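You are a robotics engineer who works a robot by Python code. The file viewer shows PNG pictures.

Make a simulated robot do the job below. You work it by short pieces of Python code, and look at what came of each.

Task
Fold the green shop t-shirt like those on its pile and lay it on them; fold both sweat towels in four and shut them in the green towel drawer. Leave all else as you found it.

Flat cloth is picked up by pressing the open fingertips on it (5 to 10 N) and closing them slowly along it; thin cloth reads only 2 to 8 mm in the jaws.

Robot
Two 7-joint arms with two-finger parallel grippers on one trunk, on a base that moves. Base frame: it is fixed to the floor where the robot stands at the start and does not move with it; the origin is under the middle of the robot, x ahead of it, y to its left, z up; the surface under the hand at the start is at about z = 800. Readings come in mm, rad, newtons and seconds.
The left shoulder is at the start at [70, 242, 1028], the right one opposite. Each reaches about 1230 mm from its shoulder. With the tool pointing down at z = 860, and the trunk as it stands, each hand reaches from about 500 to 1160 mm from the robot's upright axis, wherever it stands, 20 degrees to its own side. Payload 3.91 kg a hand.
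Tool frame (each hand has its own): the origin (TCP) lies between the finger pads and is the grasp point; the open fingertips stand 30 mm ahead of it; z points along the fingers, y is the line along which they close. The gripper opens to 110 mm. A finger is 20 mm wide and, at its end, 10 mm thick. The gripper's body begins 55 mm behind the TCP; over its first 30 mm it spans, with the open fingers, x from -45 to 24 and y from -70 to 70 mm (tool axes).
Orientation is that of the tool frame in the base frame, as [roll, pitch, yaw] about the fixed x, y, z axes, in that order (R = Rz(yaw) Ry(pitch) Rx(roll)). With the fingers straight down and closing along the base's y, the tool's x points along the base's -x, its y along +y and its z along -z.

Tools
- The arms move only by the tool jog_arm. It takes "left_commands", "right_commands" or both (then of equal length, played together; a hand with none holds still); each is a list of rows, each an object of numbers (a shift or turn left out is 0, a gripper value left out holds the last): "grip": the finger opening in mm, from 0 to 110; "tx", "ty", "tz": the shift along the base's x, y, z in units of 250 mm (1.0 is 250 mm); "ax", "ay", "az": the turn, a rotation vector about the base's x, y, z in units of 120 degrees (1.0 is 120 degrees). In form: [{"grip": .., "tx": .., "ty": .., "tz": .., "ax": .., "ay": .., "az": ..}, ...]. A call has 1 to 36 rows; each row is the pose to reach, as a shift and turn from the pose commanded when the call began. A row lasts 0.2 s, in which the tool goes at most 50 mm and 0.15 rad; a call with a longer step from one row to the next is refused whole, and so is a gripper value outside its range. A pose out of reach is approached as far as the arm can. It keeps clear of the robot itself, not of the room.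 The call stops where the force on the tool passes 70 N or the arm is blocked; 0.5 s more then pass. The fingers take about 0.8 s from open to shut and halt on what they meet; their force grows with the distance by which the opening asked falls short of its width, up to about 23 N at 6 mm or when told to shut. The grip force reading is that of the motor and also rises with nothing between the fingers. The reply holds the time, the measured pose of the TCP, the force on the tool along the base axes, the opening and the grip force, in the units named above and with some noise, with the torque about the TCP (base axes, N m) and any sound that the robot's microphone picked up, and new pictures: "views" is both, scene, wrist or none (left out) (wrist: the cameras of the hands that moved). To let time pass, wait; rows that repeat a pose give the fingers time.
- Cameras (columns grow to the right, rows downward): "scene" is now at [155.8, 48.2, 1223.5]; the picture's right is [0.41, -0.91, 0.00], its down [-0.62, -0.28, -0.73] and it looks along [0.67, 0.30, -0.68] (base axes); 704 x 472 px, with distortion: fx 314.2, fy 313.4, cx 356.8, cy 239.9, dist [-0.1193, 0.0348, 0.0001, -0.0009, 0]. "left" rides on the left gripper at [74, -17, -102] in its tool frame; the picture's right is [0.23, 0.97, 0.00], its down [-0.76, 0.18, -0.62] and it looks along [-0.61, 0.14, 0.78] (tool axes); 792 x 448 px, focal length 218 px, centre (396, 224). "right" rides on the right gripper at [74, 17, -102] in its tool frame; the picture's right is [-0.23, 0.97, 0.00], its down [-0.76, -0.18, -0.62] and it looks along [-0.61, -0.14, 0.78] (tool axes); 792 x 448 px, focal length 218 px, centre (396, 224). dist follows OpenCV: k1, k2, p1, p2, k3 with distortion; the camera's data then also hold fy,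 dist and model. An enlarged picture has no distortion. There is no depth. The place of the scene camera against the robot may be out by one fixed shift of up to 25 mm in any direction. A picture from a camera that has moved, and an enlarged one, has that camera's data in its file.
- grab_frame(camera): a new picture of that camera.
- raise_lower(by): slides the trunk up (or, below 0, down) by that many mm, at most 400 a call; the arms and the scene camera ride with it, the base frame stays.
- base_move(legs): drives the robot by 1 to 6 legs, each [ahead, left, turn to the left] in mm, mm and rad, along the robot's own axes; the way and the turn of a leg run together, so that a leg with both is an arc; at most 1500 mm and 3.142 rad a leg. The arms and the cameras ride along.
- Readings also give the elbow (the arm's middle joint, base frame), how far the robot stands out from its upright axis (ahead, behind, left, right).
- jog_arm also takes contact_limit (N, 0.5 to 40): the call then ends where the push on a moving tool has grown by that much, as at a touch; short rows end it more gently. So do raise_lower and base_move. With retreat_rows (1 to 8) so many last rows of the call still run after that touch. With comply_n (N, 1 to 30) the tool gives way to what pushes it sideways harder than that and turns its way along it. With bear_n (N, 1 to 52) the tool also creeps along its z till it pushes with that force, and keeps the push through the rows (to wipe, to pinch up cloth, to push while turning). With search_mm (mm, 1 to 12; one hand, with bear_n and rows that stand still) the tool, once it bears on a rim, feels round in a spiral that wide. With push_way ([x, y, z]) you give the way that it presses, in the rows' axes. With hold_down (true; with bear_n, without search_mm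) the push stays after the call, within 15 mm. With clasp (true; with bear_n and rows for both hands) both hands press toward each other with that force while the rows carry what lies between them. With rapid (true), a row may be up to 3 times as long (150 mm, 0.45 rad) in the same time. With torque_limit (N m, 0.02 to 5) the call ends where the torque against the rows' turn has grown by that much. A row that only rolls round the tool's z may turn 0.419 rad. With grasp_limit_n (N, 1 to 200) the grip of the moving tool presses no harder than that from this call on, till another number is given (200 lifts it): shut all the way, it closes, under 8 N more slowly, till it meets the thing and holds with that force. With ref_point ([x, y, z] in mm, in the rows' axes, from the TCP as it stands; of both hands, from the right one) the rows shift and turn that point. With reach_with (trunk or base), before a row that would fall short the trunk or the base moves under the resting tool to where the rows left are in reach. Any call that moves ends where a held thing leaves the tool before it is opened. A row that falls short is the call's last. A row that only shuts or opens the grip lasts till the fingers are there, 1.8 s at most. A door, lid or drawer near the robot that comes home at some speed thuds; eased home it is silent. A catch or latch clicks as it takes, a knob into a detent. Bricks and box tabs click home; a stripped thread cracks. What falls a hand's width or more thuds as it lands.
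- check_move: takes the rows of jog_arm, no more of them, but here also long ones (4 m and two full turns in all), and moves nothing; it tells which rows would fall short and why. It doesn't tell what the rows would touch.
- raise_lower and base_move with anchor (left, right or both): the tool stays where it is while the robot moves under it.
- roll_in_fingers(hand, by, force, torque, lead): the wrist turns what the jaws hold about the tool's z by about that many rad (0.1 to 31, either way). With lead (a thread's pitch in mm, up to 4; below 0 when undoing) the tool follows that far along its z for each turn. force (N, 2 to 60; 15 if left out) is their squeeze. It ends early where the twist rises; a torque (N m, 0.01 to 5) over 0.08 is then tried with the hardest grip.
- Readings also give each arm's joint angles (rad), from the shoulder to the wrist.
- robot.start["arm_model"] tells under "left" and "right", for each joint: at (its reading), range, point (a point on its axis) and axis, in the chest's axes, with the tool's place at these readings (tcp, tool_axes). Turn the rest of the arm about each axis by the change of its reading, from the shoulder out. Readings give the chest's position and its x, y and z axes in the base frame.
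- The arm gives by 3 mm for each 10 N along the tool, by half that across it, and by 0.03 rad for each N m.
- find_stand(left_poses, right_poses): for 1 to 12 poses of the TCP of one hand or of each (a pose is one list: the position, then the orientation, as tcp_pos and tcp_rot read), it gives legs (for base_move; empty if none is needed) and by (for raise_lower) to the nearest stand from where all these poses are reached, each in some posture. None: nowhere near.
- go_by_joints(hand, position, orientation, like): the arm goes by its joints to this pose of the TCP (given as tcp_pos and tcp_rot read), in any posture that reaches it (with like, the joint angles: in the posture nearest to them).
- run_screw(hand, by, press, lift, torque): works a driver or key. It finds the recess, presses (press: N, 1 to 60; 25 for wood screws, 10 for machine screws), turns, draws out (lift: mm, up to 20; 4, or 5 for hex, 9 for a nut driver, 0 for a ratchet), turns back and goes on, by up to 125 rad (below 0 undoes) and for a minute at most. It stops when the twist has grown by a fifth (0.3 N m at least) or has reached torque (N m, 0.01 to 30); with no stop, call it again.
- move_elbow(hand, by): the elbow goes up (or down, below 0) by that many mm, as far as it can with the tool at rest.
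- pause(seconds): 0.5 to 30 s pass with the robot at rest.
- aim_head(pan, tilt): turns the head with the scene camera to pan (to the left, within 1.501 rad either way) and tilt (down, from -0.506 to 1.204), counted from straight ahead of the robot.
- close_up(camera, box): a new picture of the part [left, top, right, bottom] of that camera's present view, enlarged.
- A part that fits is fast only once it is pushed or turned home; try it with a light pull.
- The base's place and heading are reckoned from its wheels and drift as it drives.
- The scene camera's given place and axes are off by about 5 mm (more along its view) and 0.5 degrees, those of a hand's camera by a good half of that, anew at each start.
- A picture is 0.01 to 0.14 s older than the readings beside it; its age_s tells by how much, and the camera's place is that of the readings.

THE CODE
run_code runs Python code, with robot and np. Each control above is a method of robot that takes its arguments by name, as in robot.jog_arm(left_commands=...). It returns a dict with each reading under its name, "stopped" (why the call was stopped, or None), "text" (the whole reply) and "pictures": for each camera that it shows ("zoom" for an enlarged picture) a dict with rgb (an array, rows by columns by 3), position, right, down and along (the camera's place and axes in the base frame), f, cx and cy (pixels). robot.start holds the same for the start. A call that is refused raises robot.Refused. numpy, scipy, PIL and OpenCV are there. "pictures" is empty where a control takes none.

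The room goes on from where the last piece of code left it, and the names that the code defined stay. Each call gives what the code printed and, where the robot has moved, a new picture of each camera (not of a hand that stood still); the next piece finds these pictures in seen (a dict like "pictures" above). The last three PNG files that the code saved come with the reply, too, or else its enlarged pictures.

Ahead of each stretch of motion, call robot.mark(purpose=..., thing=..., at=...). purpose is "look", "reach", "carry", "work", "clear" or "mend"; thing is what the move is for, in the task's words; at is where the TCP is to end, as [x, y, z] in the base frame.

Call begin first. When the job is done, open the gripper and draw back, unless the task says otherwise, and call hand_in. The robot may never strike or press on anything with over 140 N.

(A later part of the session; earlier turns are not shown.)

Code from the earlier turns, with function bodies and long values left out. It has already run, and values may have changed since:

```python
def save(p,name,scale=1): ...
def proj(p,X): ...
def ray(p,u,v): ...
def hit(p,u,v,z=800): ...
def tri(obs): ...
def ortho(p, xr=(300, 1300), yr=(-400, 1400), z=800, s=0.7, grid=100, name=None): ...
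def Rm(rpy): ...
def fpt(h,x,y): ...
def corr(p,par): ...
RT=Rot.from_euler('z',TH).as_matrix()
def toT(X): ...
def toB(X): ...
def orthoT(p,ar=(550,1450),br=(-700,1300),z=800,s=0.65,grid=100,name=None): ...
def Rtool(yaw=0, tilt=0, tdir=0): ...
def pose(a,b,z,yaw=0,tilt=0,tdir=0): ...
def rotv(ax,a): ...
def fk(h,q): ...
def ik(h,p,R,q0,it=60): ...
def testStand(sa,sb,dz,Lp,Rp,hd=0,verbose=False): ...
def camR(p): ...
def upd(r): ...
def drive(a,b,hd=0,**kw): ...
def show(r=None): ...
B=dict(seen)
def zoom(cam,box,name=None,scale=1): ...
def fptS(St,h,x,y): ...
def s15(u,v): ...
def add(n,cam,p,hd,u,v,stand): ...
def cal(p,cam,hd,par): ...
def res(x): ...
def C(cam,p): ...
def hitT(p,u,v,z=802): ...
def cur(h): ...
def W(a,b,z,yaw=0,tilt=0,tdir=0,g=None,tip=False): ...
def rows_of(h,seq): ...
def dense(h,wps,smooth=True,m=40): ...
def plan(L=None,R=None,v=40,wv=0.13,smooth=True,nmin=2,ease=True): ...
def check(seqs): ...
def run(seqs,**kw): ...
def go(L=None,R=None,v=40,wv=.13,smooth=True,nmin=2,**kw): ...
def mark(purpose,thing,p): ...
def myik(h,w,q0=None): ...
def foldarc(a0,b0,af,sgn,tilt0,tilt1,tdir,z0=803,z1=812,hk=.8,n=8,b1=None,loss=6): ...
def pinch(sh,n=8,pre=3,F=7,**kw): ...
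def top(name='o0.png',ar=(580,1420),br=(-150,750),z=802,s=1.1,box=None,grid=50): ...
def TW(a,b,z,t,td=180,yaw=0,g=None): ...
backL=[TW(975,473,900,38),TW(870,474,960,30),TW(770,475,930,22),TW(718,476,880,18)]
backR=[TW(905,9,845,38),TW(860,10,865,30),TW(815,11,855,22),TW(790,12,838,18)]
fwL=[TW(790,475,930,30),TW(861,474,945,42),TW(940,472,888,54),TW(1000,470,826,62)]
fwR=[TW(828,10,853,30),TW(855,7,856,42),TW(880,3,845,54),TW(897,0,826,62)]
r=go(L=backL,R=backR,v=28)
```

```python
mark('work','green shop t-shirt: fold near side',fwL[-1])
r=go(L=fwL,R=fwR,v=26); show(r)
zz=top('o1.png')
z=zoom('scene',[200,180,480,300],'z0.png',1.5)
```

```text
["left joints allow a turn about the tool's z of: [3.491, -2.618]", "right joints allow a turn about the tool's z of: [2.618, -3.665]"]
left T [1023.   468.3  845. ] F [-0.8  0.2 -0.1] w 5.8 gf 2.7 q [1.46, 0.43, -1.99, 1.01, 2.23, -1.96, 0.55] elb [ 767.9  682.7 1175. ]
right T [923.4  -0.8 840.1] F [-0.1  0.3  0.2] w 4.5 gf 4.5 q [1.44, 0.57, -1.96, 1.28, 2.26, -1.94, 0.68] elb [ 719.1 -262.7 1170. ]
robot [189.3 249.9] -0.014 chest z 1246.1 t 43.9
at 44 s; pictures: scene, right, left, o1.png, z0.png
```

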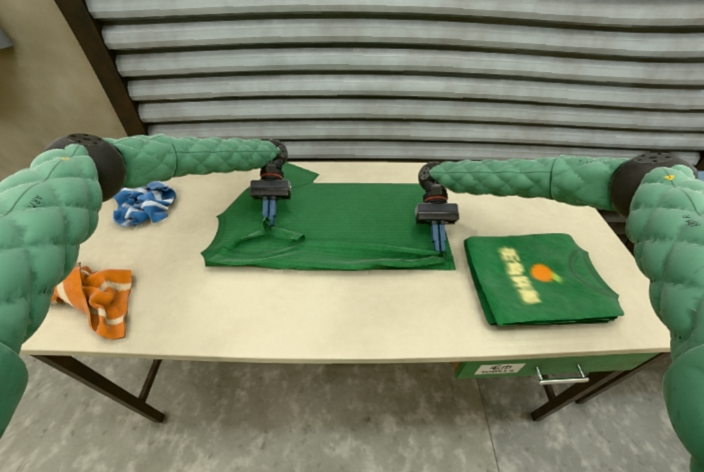

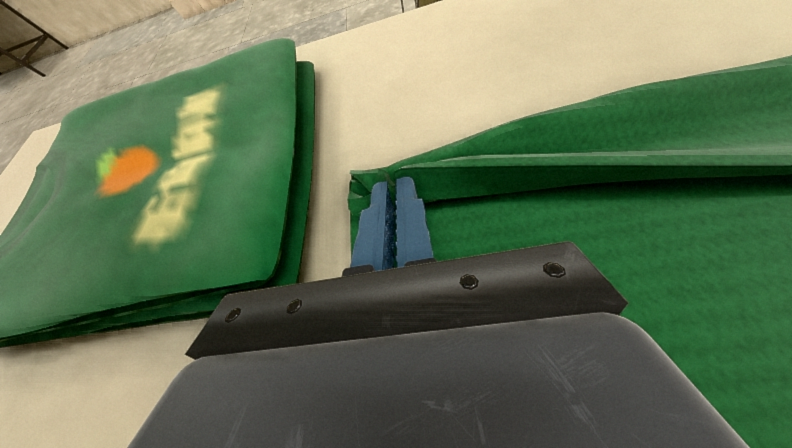

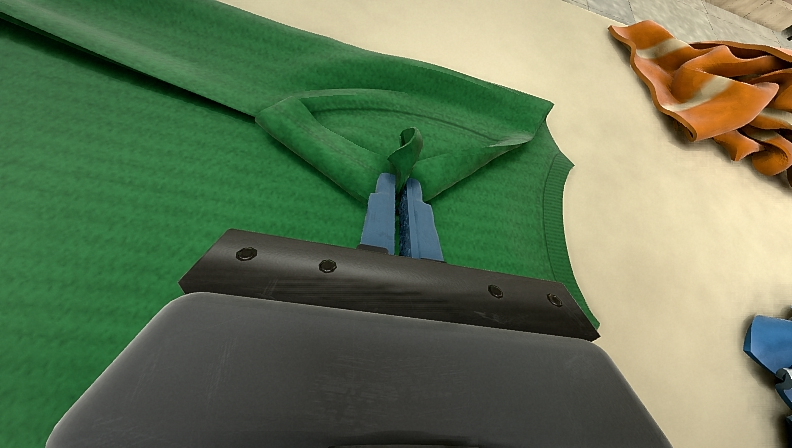

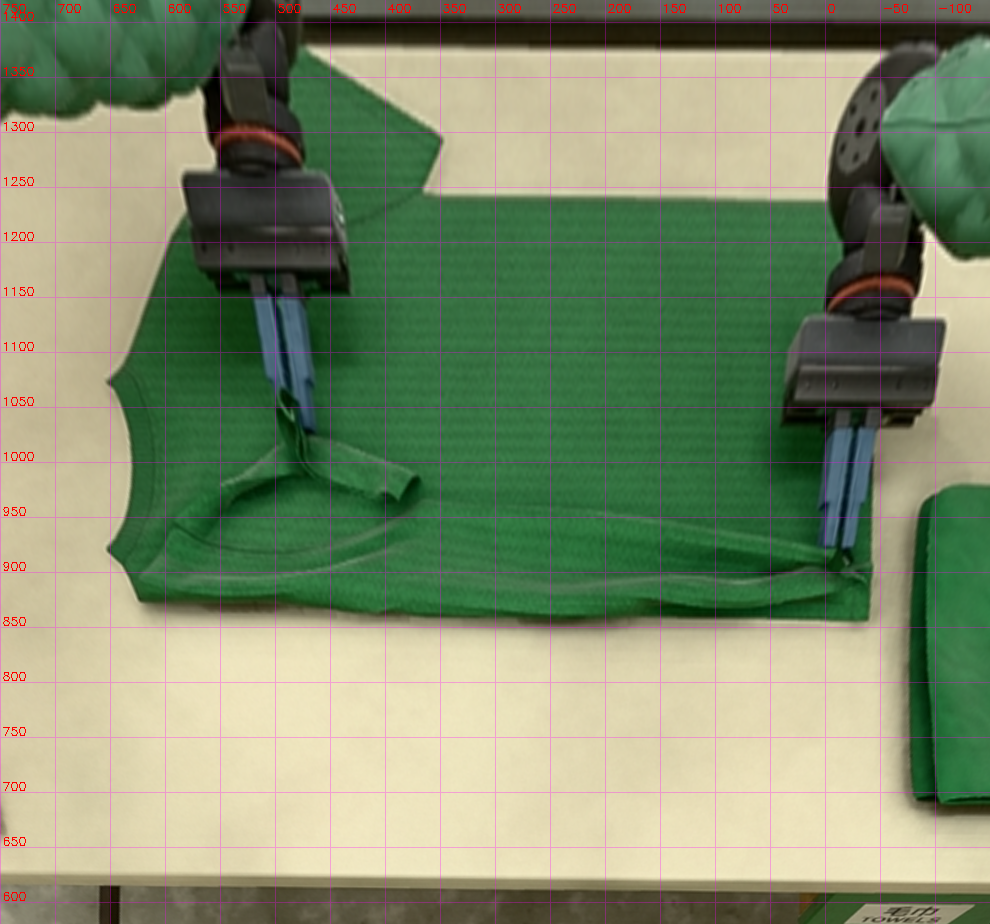

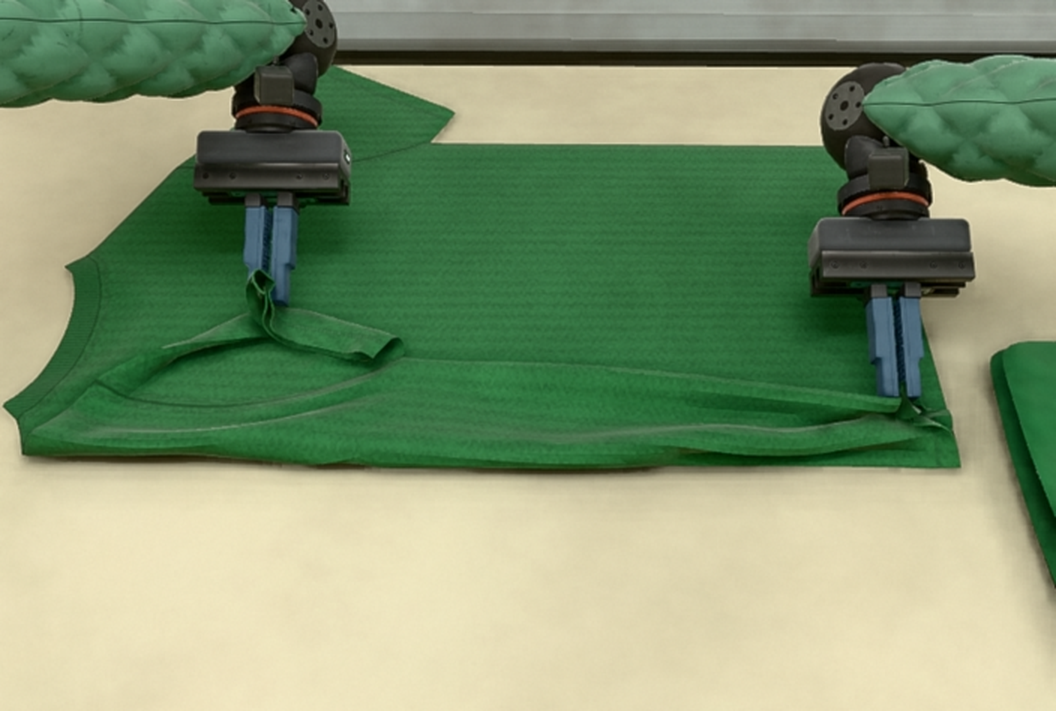

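```python
mark('clear','green shop t-shirt',TW(1090,470,930,20))
sL=[TW(1004,470,826,56,g=0),TW(1010,470,824,56,g=10),TW(1020,470,822,55,g=18),TW(1035,470,821,53,g=24),TW(1052,470,821,50,g=28),TW(1068,470,825,46,g=30),TW(1080,470,845,40,g=32),TW(1088,470,875,33),TW(1092,470,905,26),TW(1094,470,925,20)]
sR=[TW(902,-2,824,62,g=0),TW(908,-3,822,62,g=10),TW(918,-5,820,61,g=18),TW(933,-7,819,59,g=24),TW(950,-9,818,56,g=28),TW(968,-10,820,52,g=30),TW(988,-10,838,46,g=32),TW(1005,-10,870,39),TW(1020,-10,900,32),TW(1030,-10,920,26)]
r=run({'left':sL,'right':sR}); show(r)
zz=top('o1.png')
z=zoom('scene',[200,180,480,300],'z0.png',1.5)
```

```text
["left joints allow a turn about the tool's z of: [3.491, -2.618]", "right joints allow a turn about the tool's z of: [2.618, -3.665]"]
left T [1104.7  470.2  953.5] F [-0.3 -0.2  0.2] w 31.7 gf 0.0 q [1.67, 0.53, -1.97, 1.21, 1.98, -1.55, 0.61] elb [ 751.5  730.  1281. ]
right T [1042.8  -10.1  947. ] F [-0.5  0.1  0.2] w 31.7 gf 0.1 q [1.63, 0.61, -1.91, 1.32, 1.96, -1.65, 0.64] elb [ 714.8 -279.2 1263. ]
robot [189.3 249.9] -0.014 chest z 1247.3 t 46.6
at 47 s; pictures: scene, right, left, o1.png, z0.png
```

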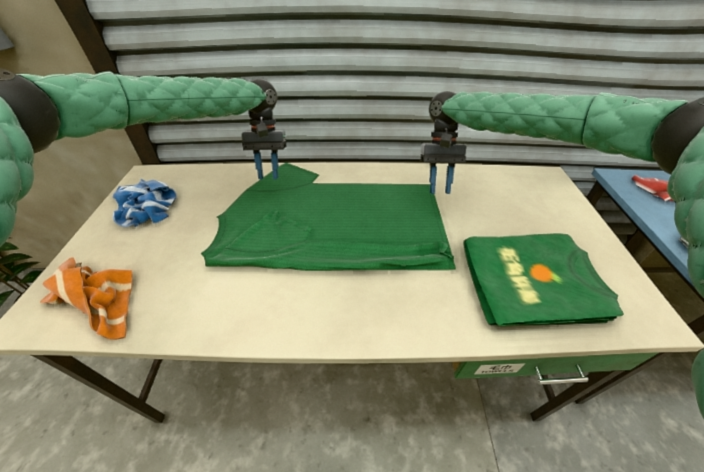

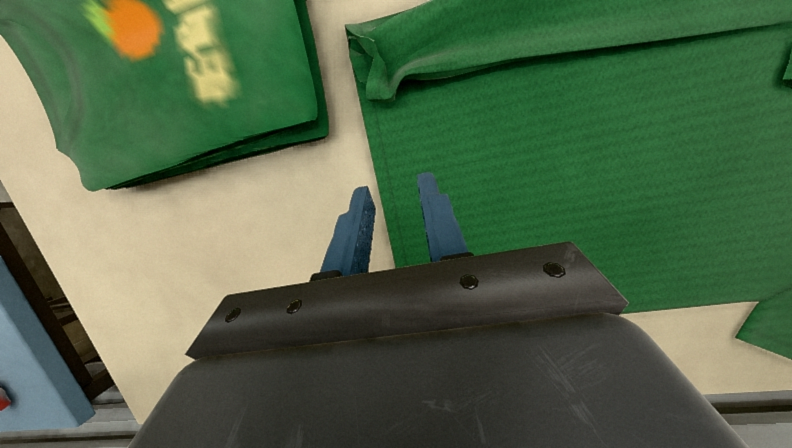

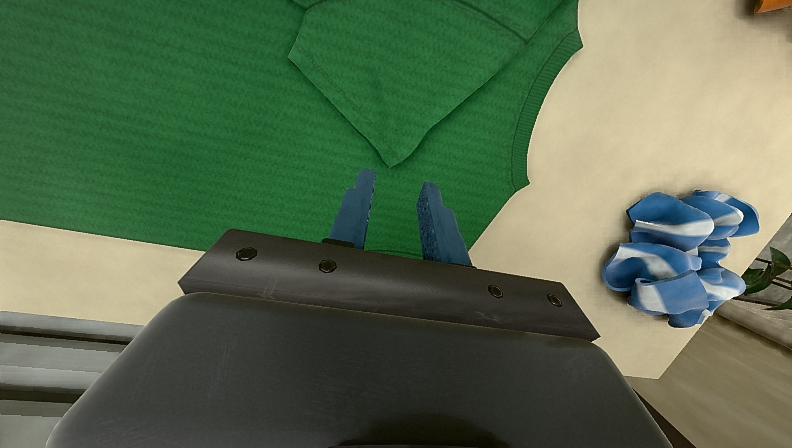

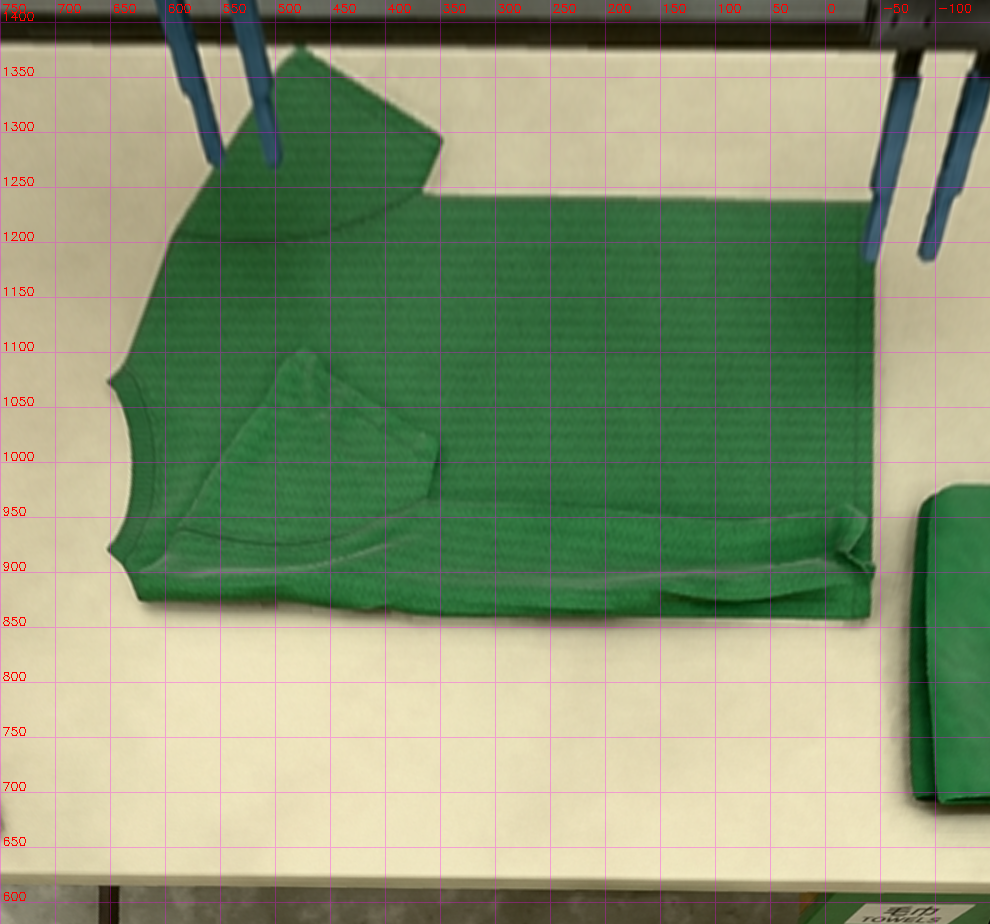

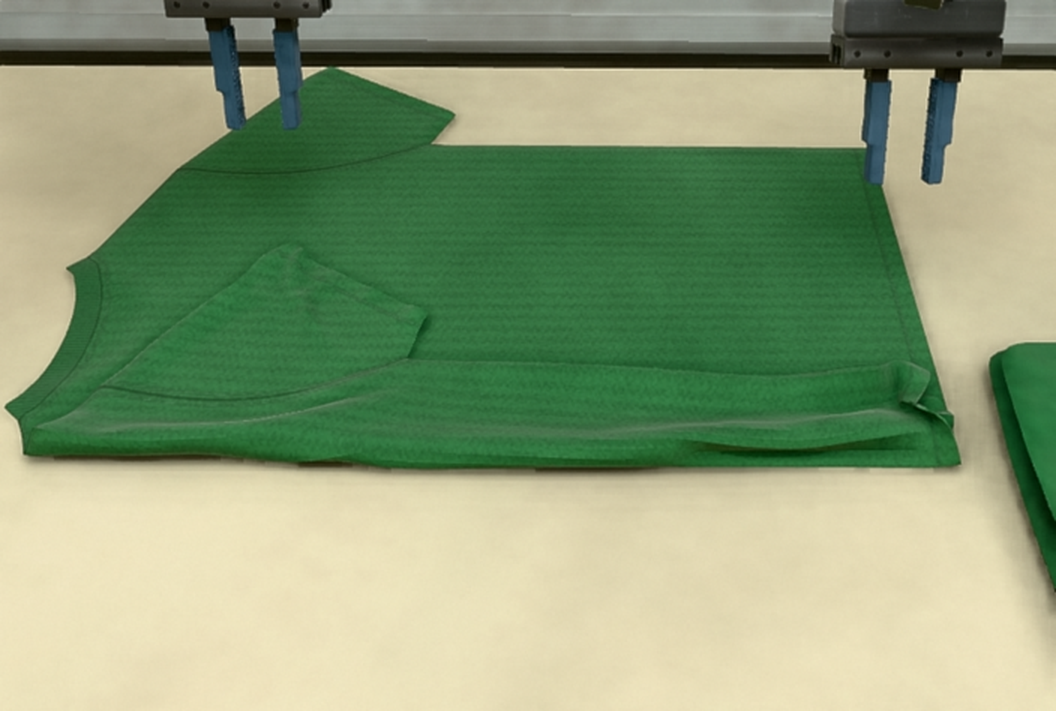

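```python
def az(p,u,v): 
    d=ray(p,u,v)@RT; return toT(p['position'])[:2],d[:2]/np.linalg.norm(d[:2])
def inter(l1,l2):
    t=np.linalg.solve(np.stack([l1[1],-l2[1]],1),l2[0]-l1[0]); return (l1[0]+t[0]*l1[1]).round()
sB=C('scene',B['scene']); rB=C('right',B['right'])
print(inter(az(sB,159,163),az(rB,668,185)),inter(az(sB,142,163),az(rB,702,178)))
def poseW(w): return [float(x) for x in list(toB(w[0]))+list(w[1].as_euler('xyz'))]
gL=TW(1336,468,802,6,0); gR=TW(1223,-9,802,0,0)
fL=[TW(1288,468,875,14,0),TW(1216,467,928,24,0),TW(1145,466,943,34,0),TW(1066,465,888,44,0),TW(1006,464,830,50,0)]
fR=[TW(1198,10,836,10,0),TW(1160,8,852,22,0),TW(1133,5,855,33,0),TW(1107,1,845,44,0),TW(1088,-2,827,50,0)]
for sa in(230,250,280): print(sa,testStand(sa,250,220,[poseW(w) for w in [TW(1336,468,860,6,0),gL]+fL],[poseW(w) for w in [gR]+fR]))
```

```text
[1487. 1058.] [1468. 1119.]
230 [[0, 0, 0, 0, 0, 0, 0], [0, 0, 0, 0, 0, 0]]
250 [[0, 0, 0, 0, 0, 0, 0], [0, 0, 0, 0, 0, 0]]
280 [[0, 0, 0, 0, 0, 0, 0], [0, 0, 0, 0, 0, 0]]
at 47 s; pictures: none, as the robot has not moved
```

```python
mark('reach','green shop t-shirt, far sleeve and hem',TW(1336,468,850,6,0))
r=drive(258,250); show(r)
r=go(L=[TW(1290,468,895,0,0,g=46),TW(1334,468,850,6,0,g=46)],R=[TW(1190,-9,895,5,g=44),TW(1222,-11,850,0,0,g=44)]); show(r)
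zz=top('o1.png')
```

```text
left T [1168.5  484.4  954.3] F [-0.   0.3  0. ] w 31.7 gf 0.1 q [1.67, 0.53, -1.97, 1.21, 1.98, -1.55, 0.61] elb [ 812.5  739.8 1281. ]
right T [1115.     3.1  948.3] F [ 0.  -0.2 -0.1] w 31.7 gf 0.1 q [1.63, 0.61, -1.91, 1.33, 1.96, -1.65, 0.65] elb [ 791.3 -273.4 1264. ]
robot [258.5 257.3] 0.004 chest z 1247.5 t 48.4
["left joints allow a turn about the tool's z of: [3.316, -2.618]", "right joints allow a turn about the tool's z of: [2.443, -3.491]"]
left T [1331.3  467.2  878.6] F [ 0.1 -0.   0.1] w 46.7 gf 0.1 q [1.54, 0.34, -1.95, 0.82, 1.77, -1.17, 0.46] elb [ 850.2  644.7 1218. ]
right T [1222.4  -11.4  878.9] F [ 0.1 -0.   0.1] w 45.1 gf 0.0 q [1.57, 0.58, -1.91, 1.22, 1.68, -1.24, 0.62] elb [ 800.5 -257.4 1233. ]
robot [258.3 257.4] 0.004 chest z 1245.2 t 50.8
at 51 s; pictures: scene, right, left, o1.png
```

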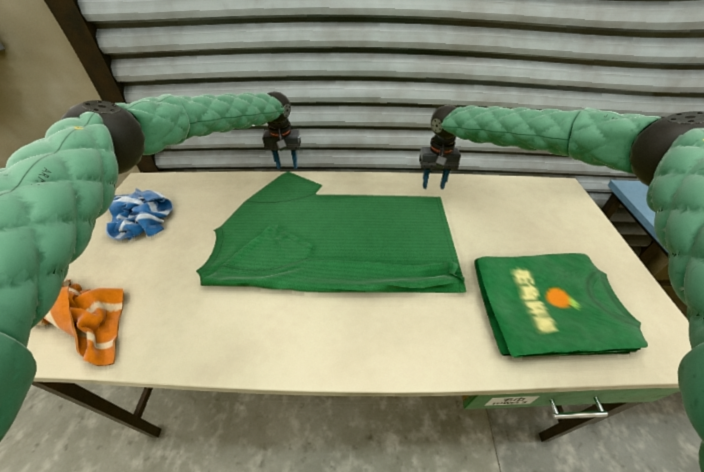

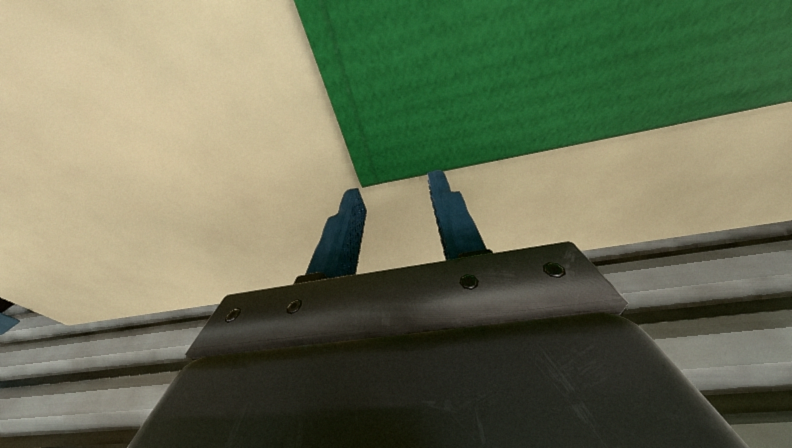

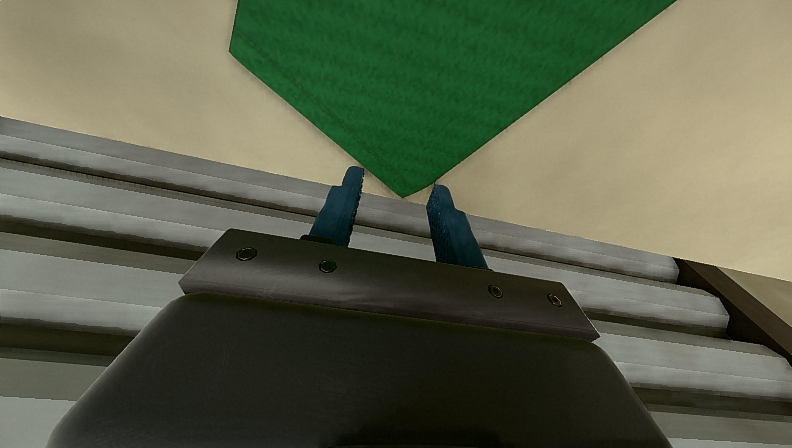

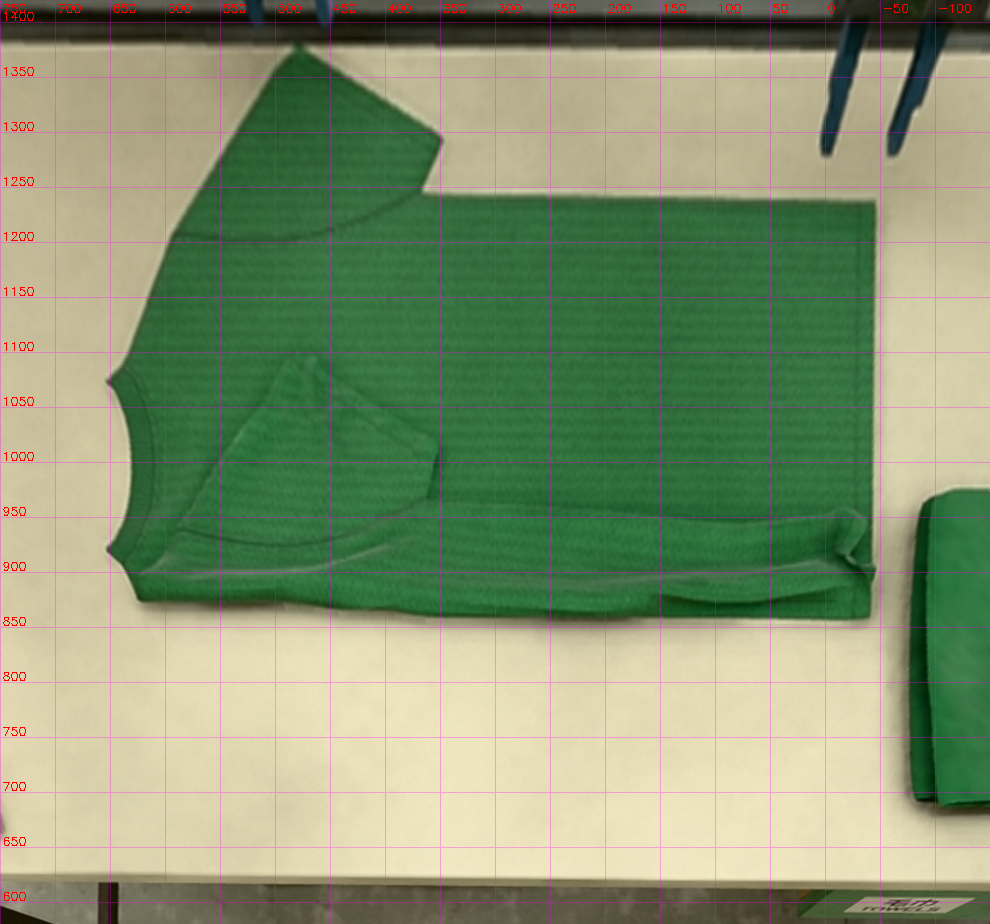

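```python
pr=C('right',seen['right']); pl=C('left',seen['left'])
hc=hitT(pr,362,187); sc_=hitT(pl,403,198); print(hc,hitT(pr,790,101),sc_,hitT(pl,229,51),hitT(pl,430,185))
gL=TW(sc_[0]-43,sc_[1]-9,807,6,0); gR=TW(hc[0]-14,hc[1]+34,807,0,0); print(gL[0],gR[0])
assert abs(gL[0][0]-1333)<12 and abs(gR[0][0]-1223)<10
mark('reach','green shop t-shirt, far sleeve and hem',gL)
r=go(L=[gL],R=[gR],v=25)
mark('work','green shop t-shirt: pinch sleeve and hem',gL)
r=pinch({'left':(0,0),'right':(0,16)},pre=4,F=6); show(r)
zz=top('o1.png')
```

```text
[1237.  -47.  802.] [1243.3  276.3  802. ] [1376.1  482.   802. ] [1290.4  346.6  802. ] [1355.2  502.7  802. ]
[1329.9641461   473.          836.83565686] [1223.  -13.  837.]
["left joints allow a turn about the tool's z of: [3.316, -2.618]", "right joints allow a turn about the tool's z of: [2.443, -3.491]"]
["left joints allow a turn about the tool's z of: [3.316, -2.618]", "right joints allow a turn about the tool's z of: [2.443, -3.491]"]
left T [1331.4  473.3  833.2] F [-1.7 -1.6  7.5] w 4.5 gf 4.1 q [1.49, 0.32, -1.95, 0.76, 1.76, -1.13, 0.44] elb [ 851.6  632.7 1191. ]
right T [1223.6    2.2  832.3] F [ 0.7 -1.2  5.5] w 5.1 gf 4.6 q [1.51, 0.54, -1.92, 1.17, 1.66, -1.2, 0.62] elb [ 809.  -238.1 1208. ]
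robot [258.3 257.3] 0.004 chest z 1247.7 t 55.3
at 55 s; pictures: scene, right, left, o1.png
```

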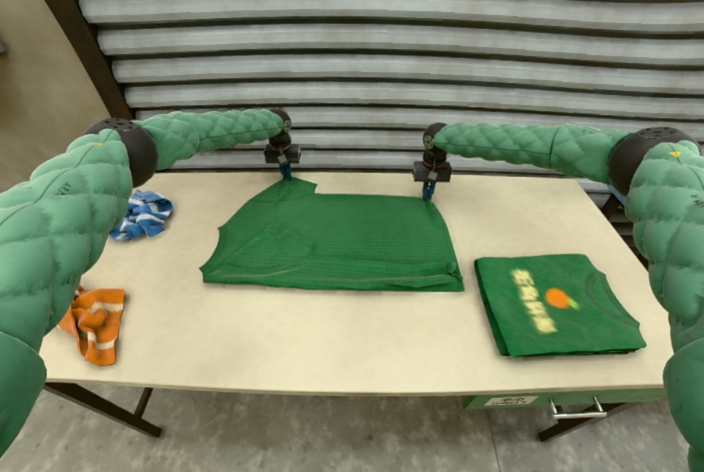

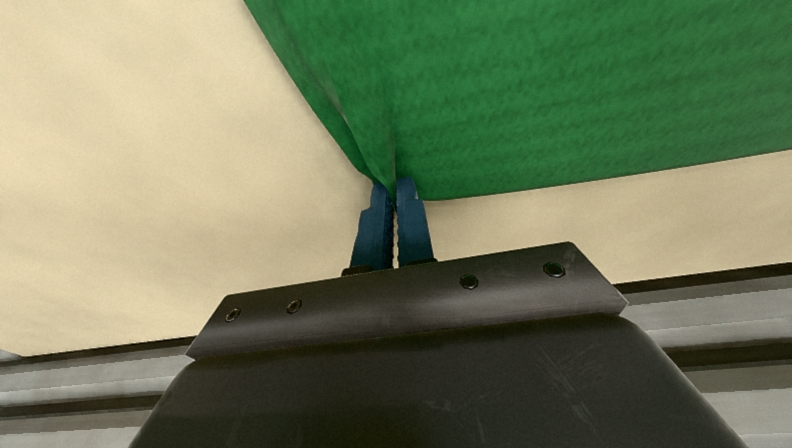

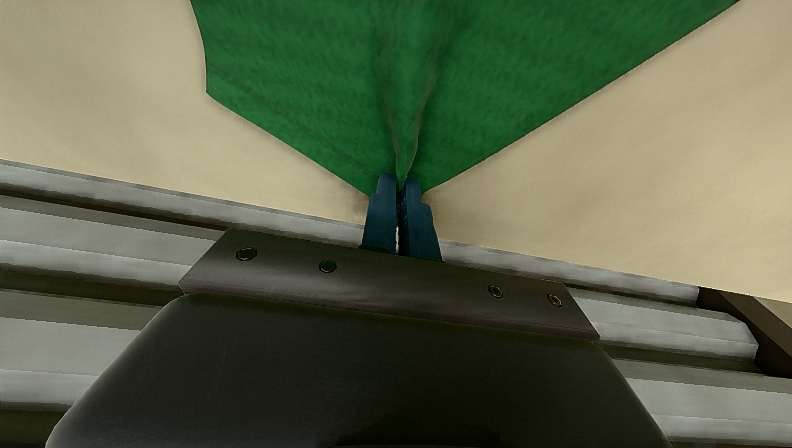

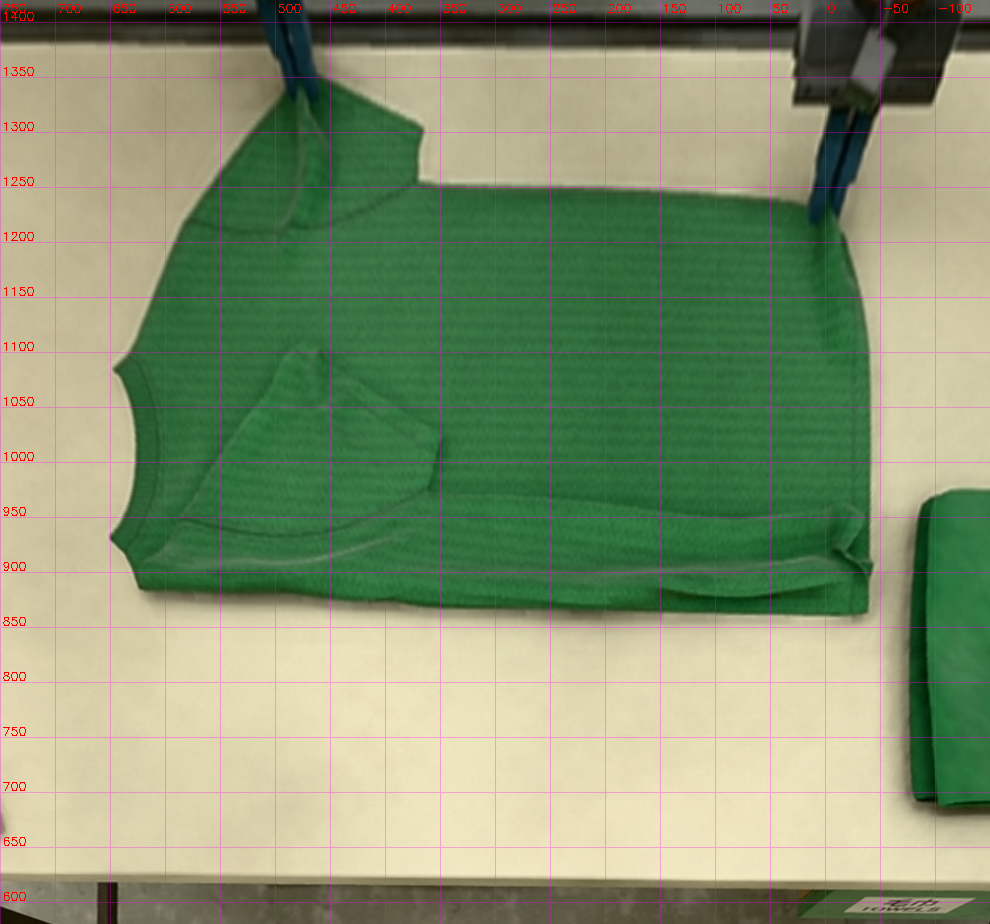

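```python
fL=[TW(1290,472,872,14,0),TW(1220,471,920,24,0),TW(1153,470,934,34,0),TW(1085,469,885,44,0),TW(1030,468,832,50,0)]
fR=[TW(1200,2,836,10,0),TW(1163,1,852,22,0),TW(1136,-2,855,33,0),TW(1108,-6,845,44,0),TW(1086,-10,828,50,0)]
mark('work','green shop t-shirt: fold far side',fL[-1])
r=go(L=fL,R=fR,v=26); show(r)
zz=top('o1.png')
z=zoom('scene',[190,170,490,310],'z0.png',1.5)
```

```text
["left joints allow a turn about the tool's z of: [5.236, -2.967]", "right joints allow a turn about the tool's z of: [3.142, -5.061]"]
left T [1005.7  468.2  847.7] F [ 0.2 -0.4  0.3] w 4.5 gf 3.7 q [1.55, 0.85, -2.14, 2.09, 0.23, -1.09, 1.84] elb [ 710.4  879.8 1222. ]
right T [1062.4   -8.9  844.8] F [0.7 0.5 0.5] w 5.1 gf 4.4 q [1.45, 0.92, -1.98, 1.96, 0.29, -0.96, 1.66] elb [ 680.7 -398.5 1191. ]
robot [258.3 257.4] 0.004 chest z 1247.8 t 59.5
at 60 s; pictures: scene, right, left, o1.png, z0.png
```

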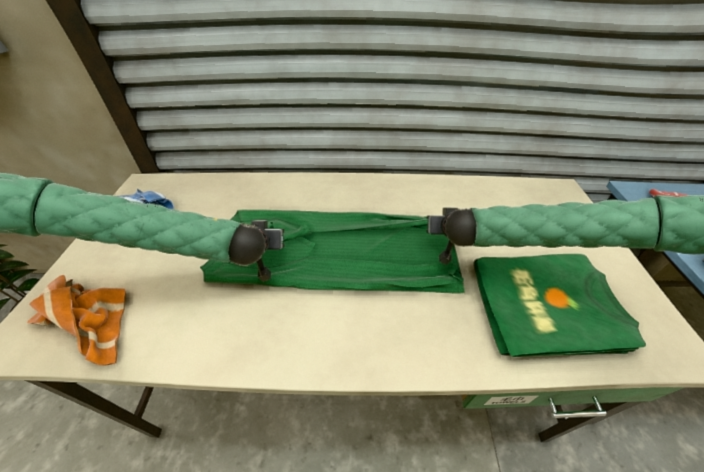

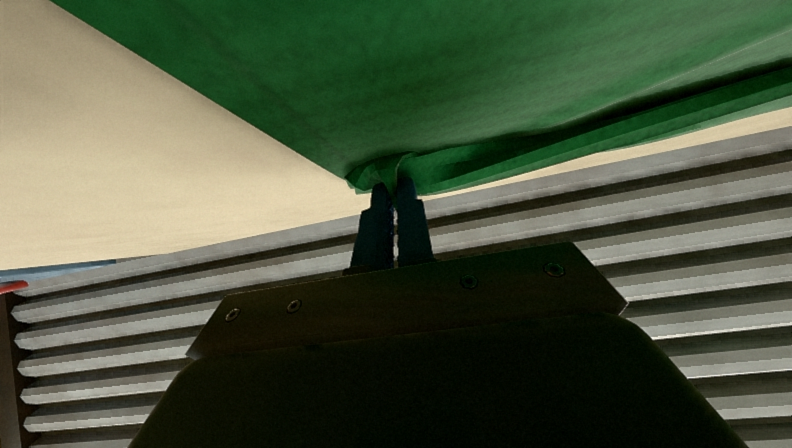

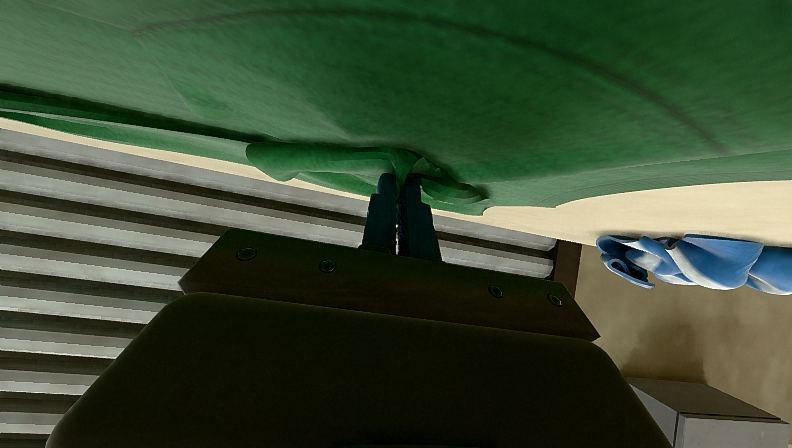

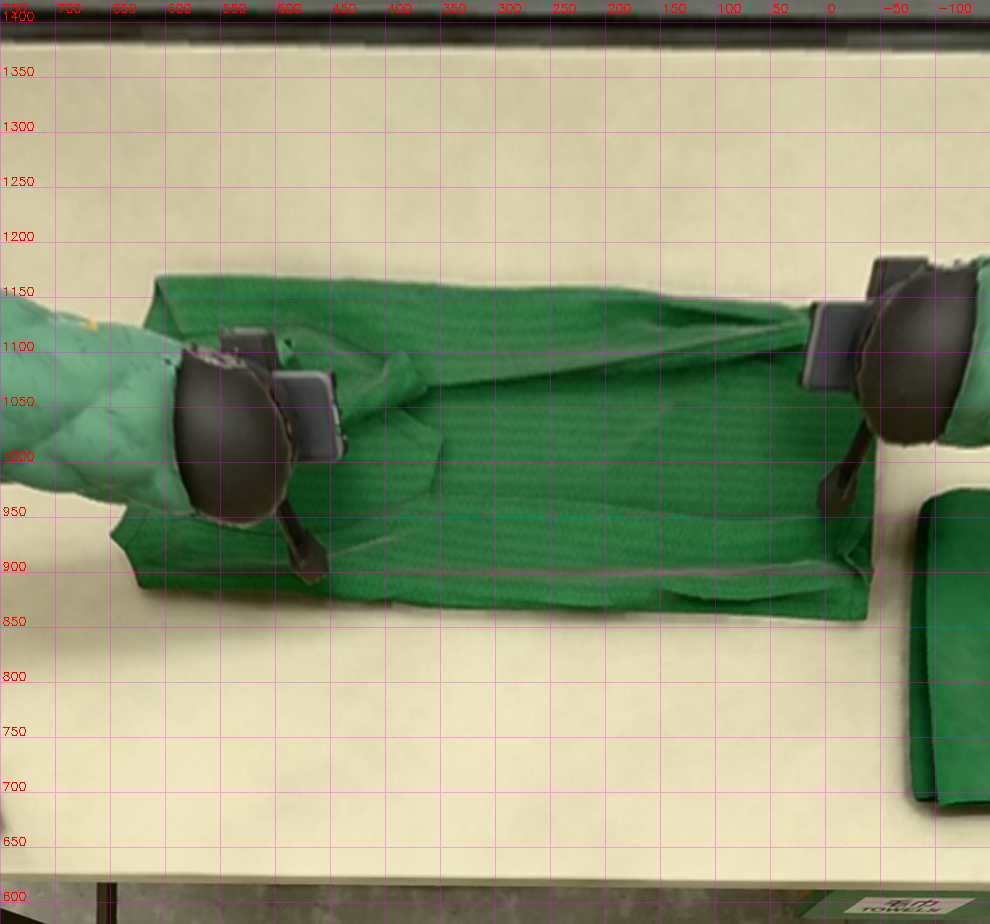

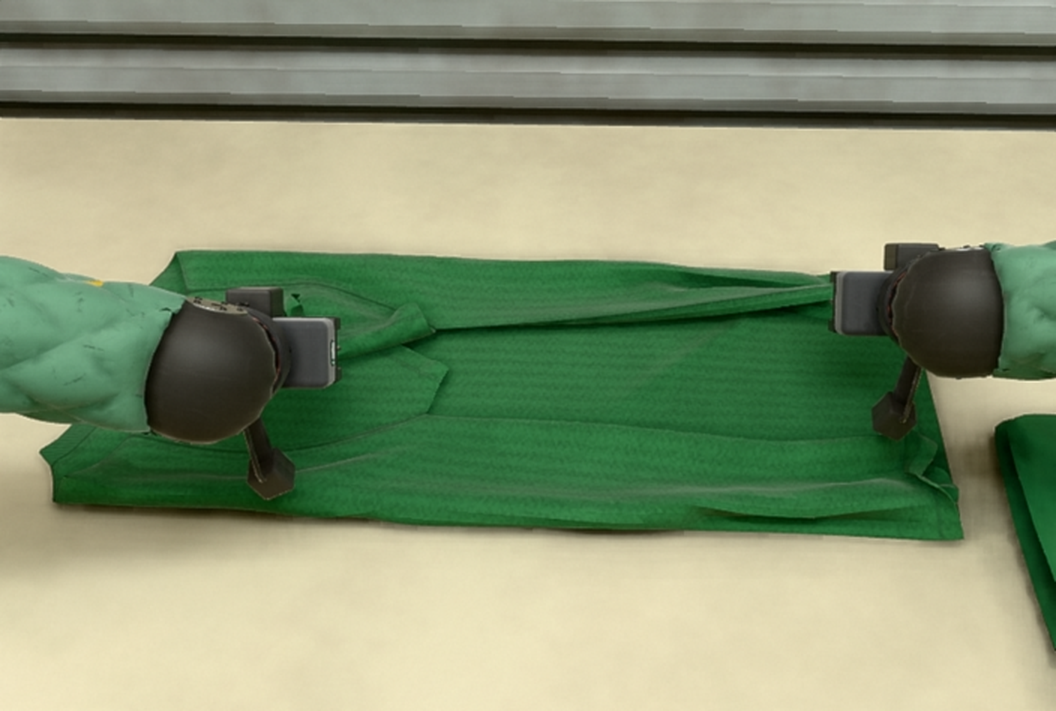

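```python
mark('clear','green shop t-shirt',TW(935,470,930,10,0))
sL=[TW(1020,468,830,50,0,g=0),TW(1010,468,828,50,0,g=0),TW(1002,468,826,49,0,g=10),TW(992,468,824,48,0,g=18),TW(977,468,823,46,0,g=24),TW(960,468,823,43,0,g=28),TW(944,468,828,39,0,g=30),TW(933,468,848,33,0,g=32),TW(926,468,880,26,0),TW(922,468,915,19,0),TW(920,468,940,12,0)]
sR=[TW(1083,-10,826,50,0,g=0),TW(1079,-11,824,50,0,g=0),TW(1073,-12,822,49,0,g=10),TW(1063,-13,820,48,0,g=18),TW(1048,-14,819,46,0,g=24),TW(1031,-15,818,43,0,g=28),TW(1013,-16,820,39,0,g=30),TW(995,-16,840,33,0,g=32),TW(980,-16,872,26,0),TW(968,-16,905,19,0),TW(960,-16,930,12,0)]
r=run({'left':sL,'right':sR}); show(r)
zz=top('o1.png')
z=zoom('scene',[190,170,490,310],'z0.png',1.5)
```

```text
["left joints allow a turn about the tool's z of: [4.363, -1.745]", "right joints allow a turn about the tool's z of: [1.92, -4.189]"]
left T [913.8 467.7 970. ] F [ 0.1 -0.3  0.2] w 31.7 gf 0.1 q [1.88, 0.9, -2.13, 2.19, 1.33, -1.14, 1.32] elb [ 679.6  898.1 1341. ]
right T [953.7 -15.7 959.3] F [-0.  -0.1  0.3] w 32.0 gf 0.1 q [1.75, 0.99, -1.99, 2.1, 1.31, -1.19, 1.16] elb [ 650.6 -423.5 1293. ]
robot [258.3 257.3] 0.004 chest z 1247.8 t 62.7
at 63 s; pictures: scene, right, left, o1.png, z0.png
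```

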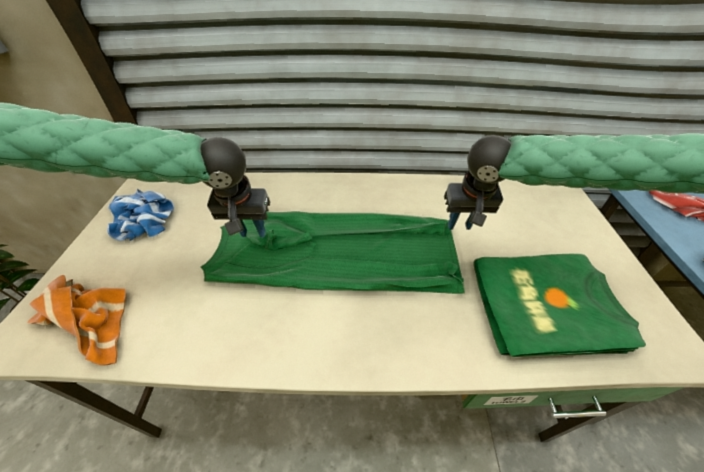

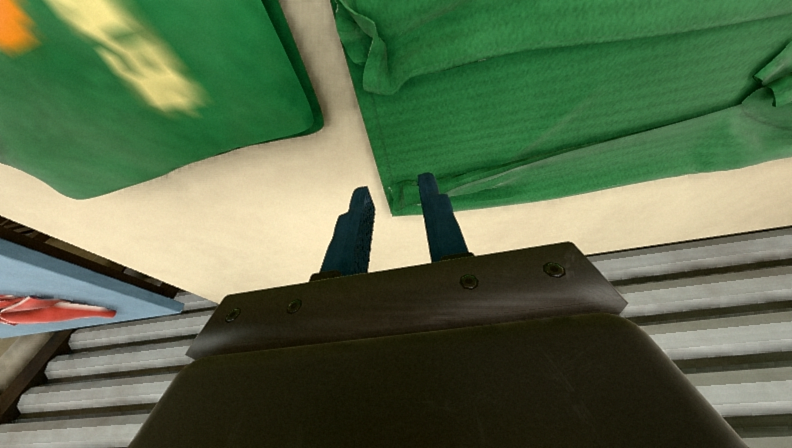

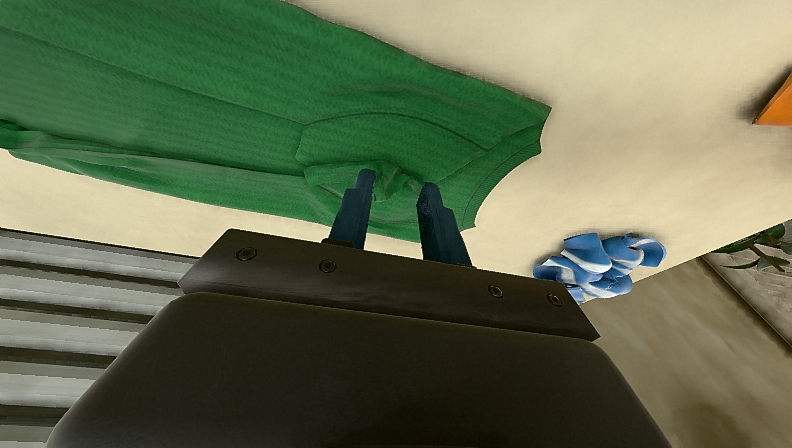

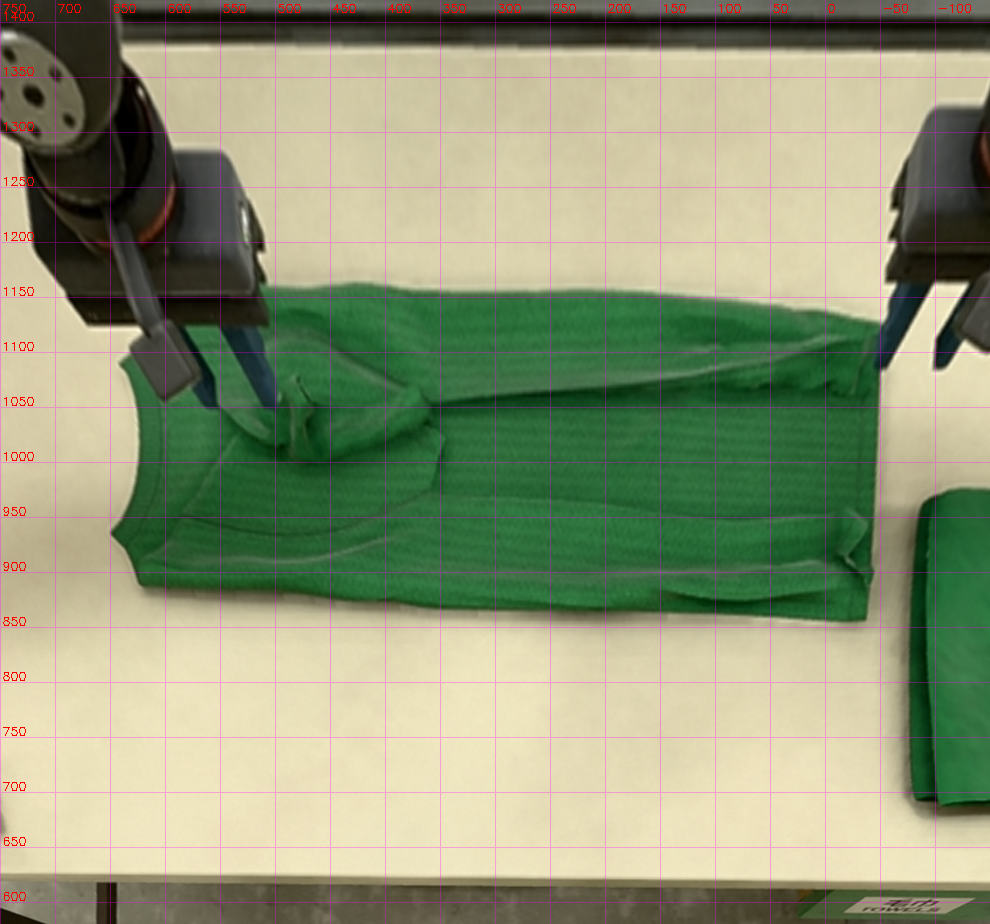

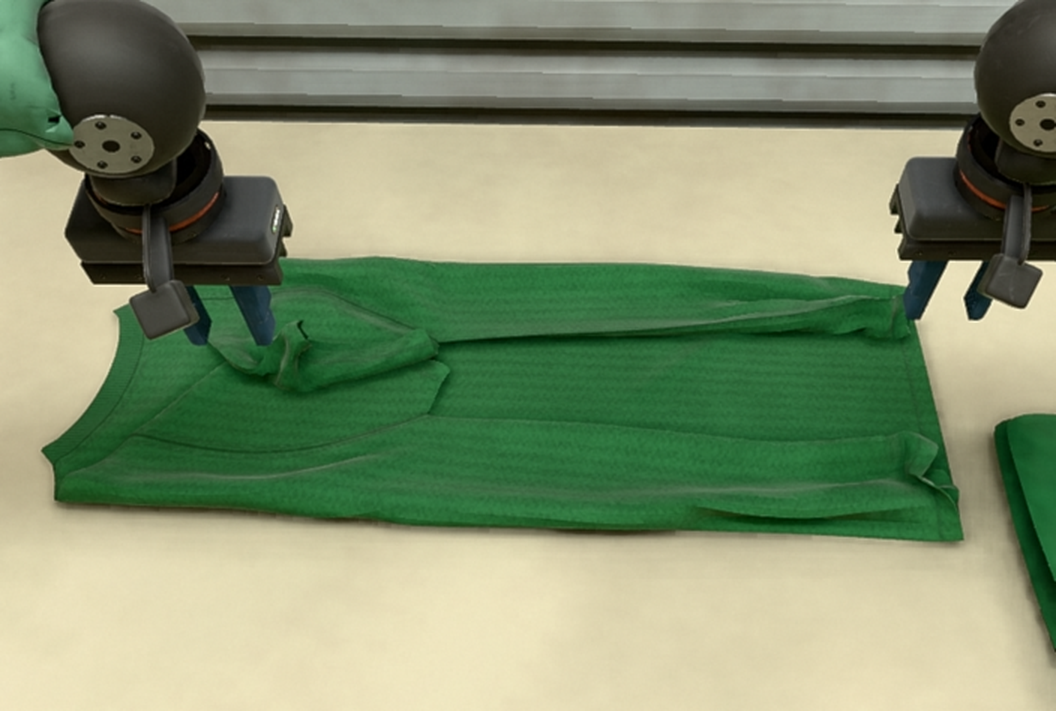

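```python
za=C('scene',zoom('scene',[240,210,330,265],'z0.png',1.3)); zb=C('left',zoom('left',[280,130,470,240],'z1.png',1.2)); zc=C('right',zoom('right',[700,20,792,150],'z2.png',1.0))
```

```text
at 63 s; pictures: z0.png, z1.png, z2.png
```

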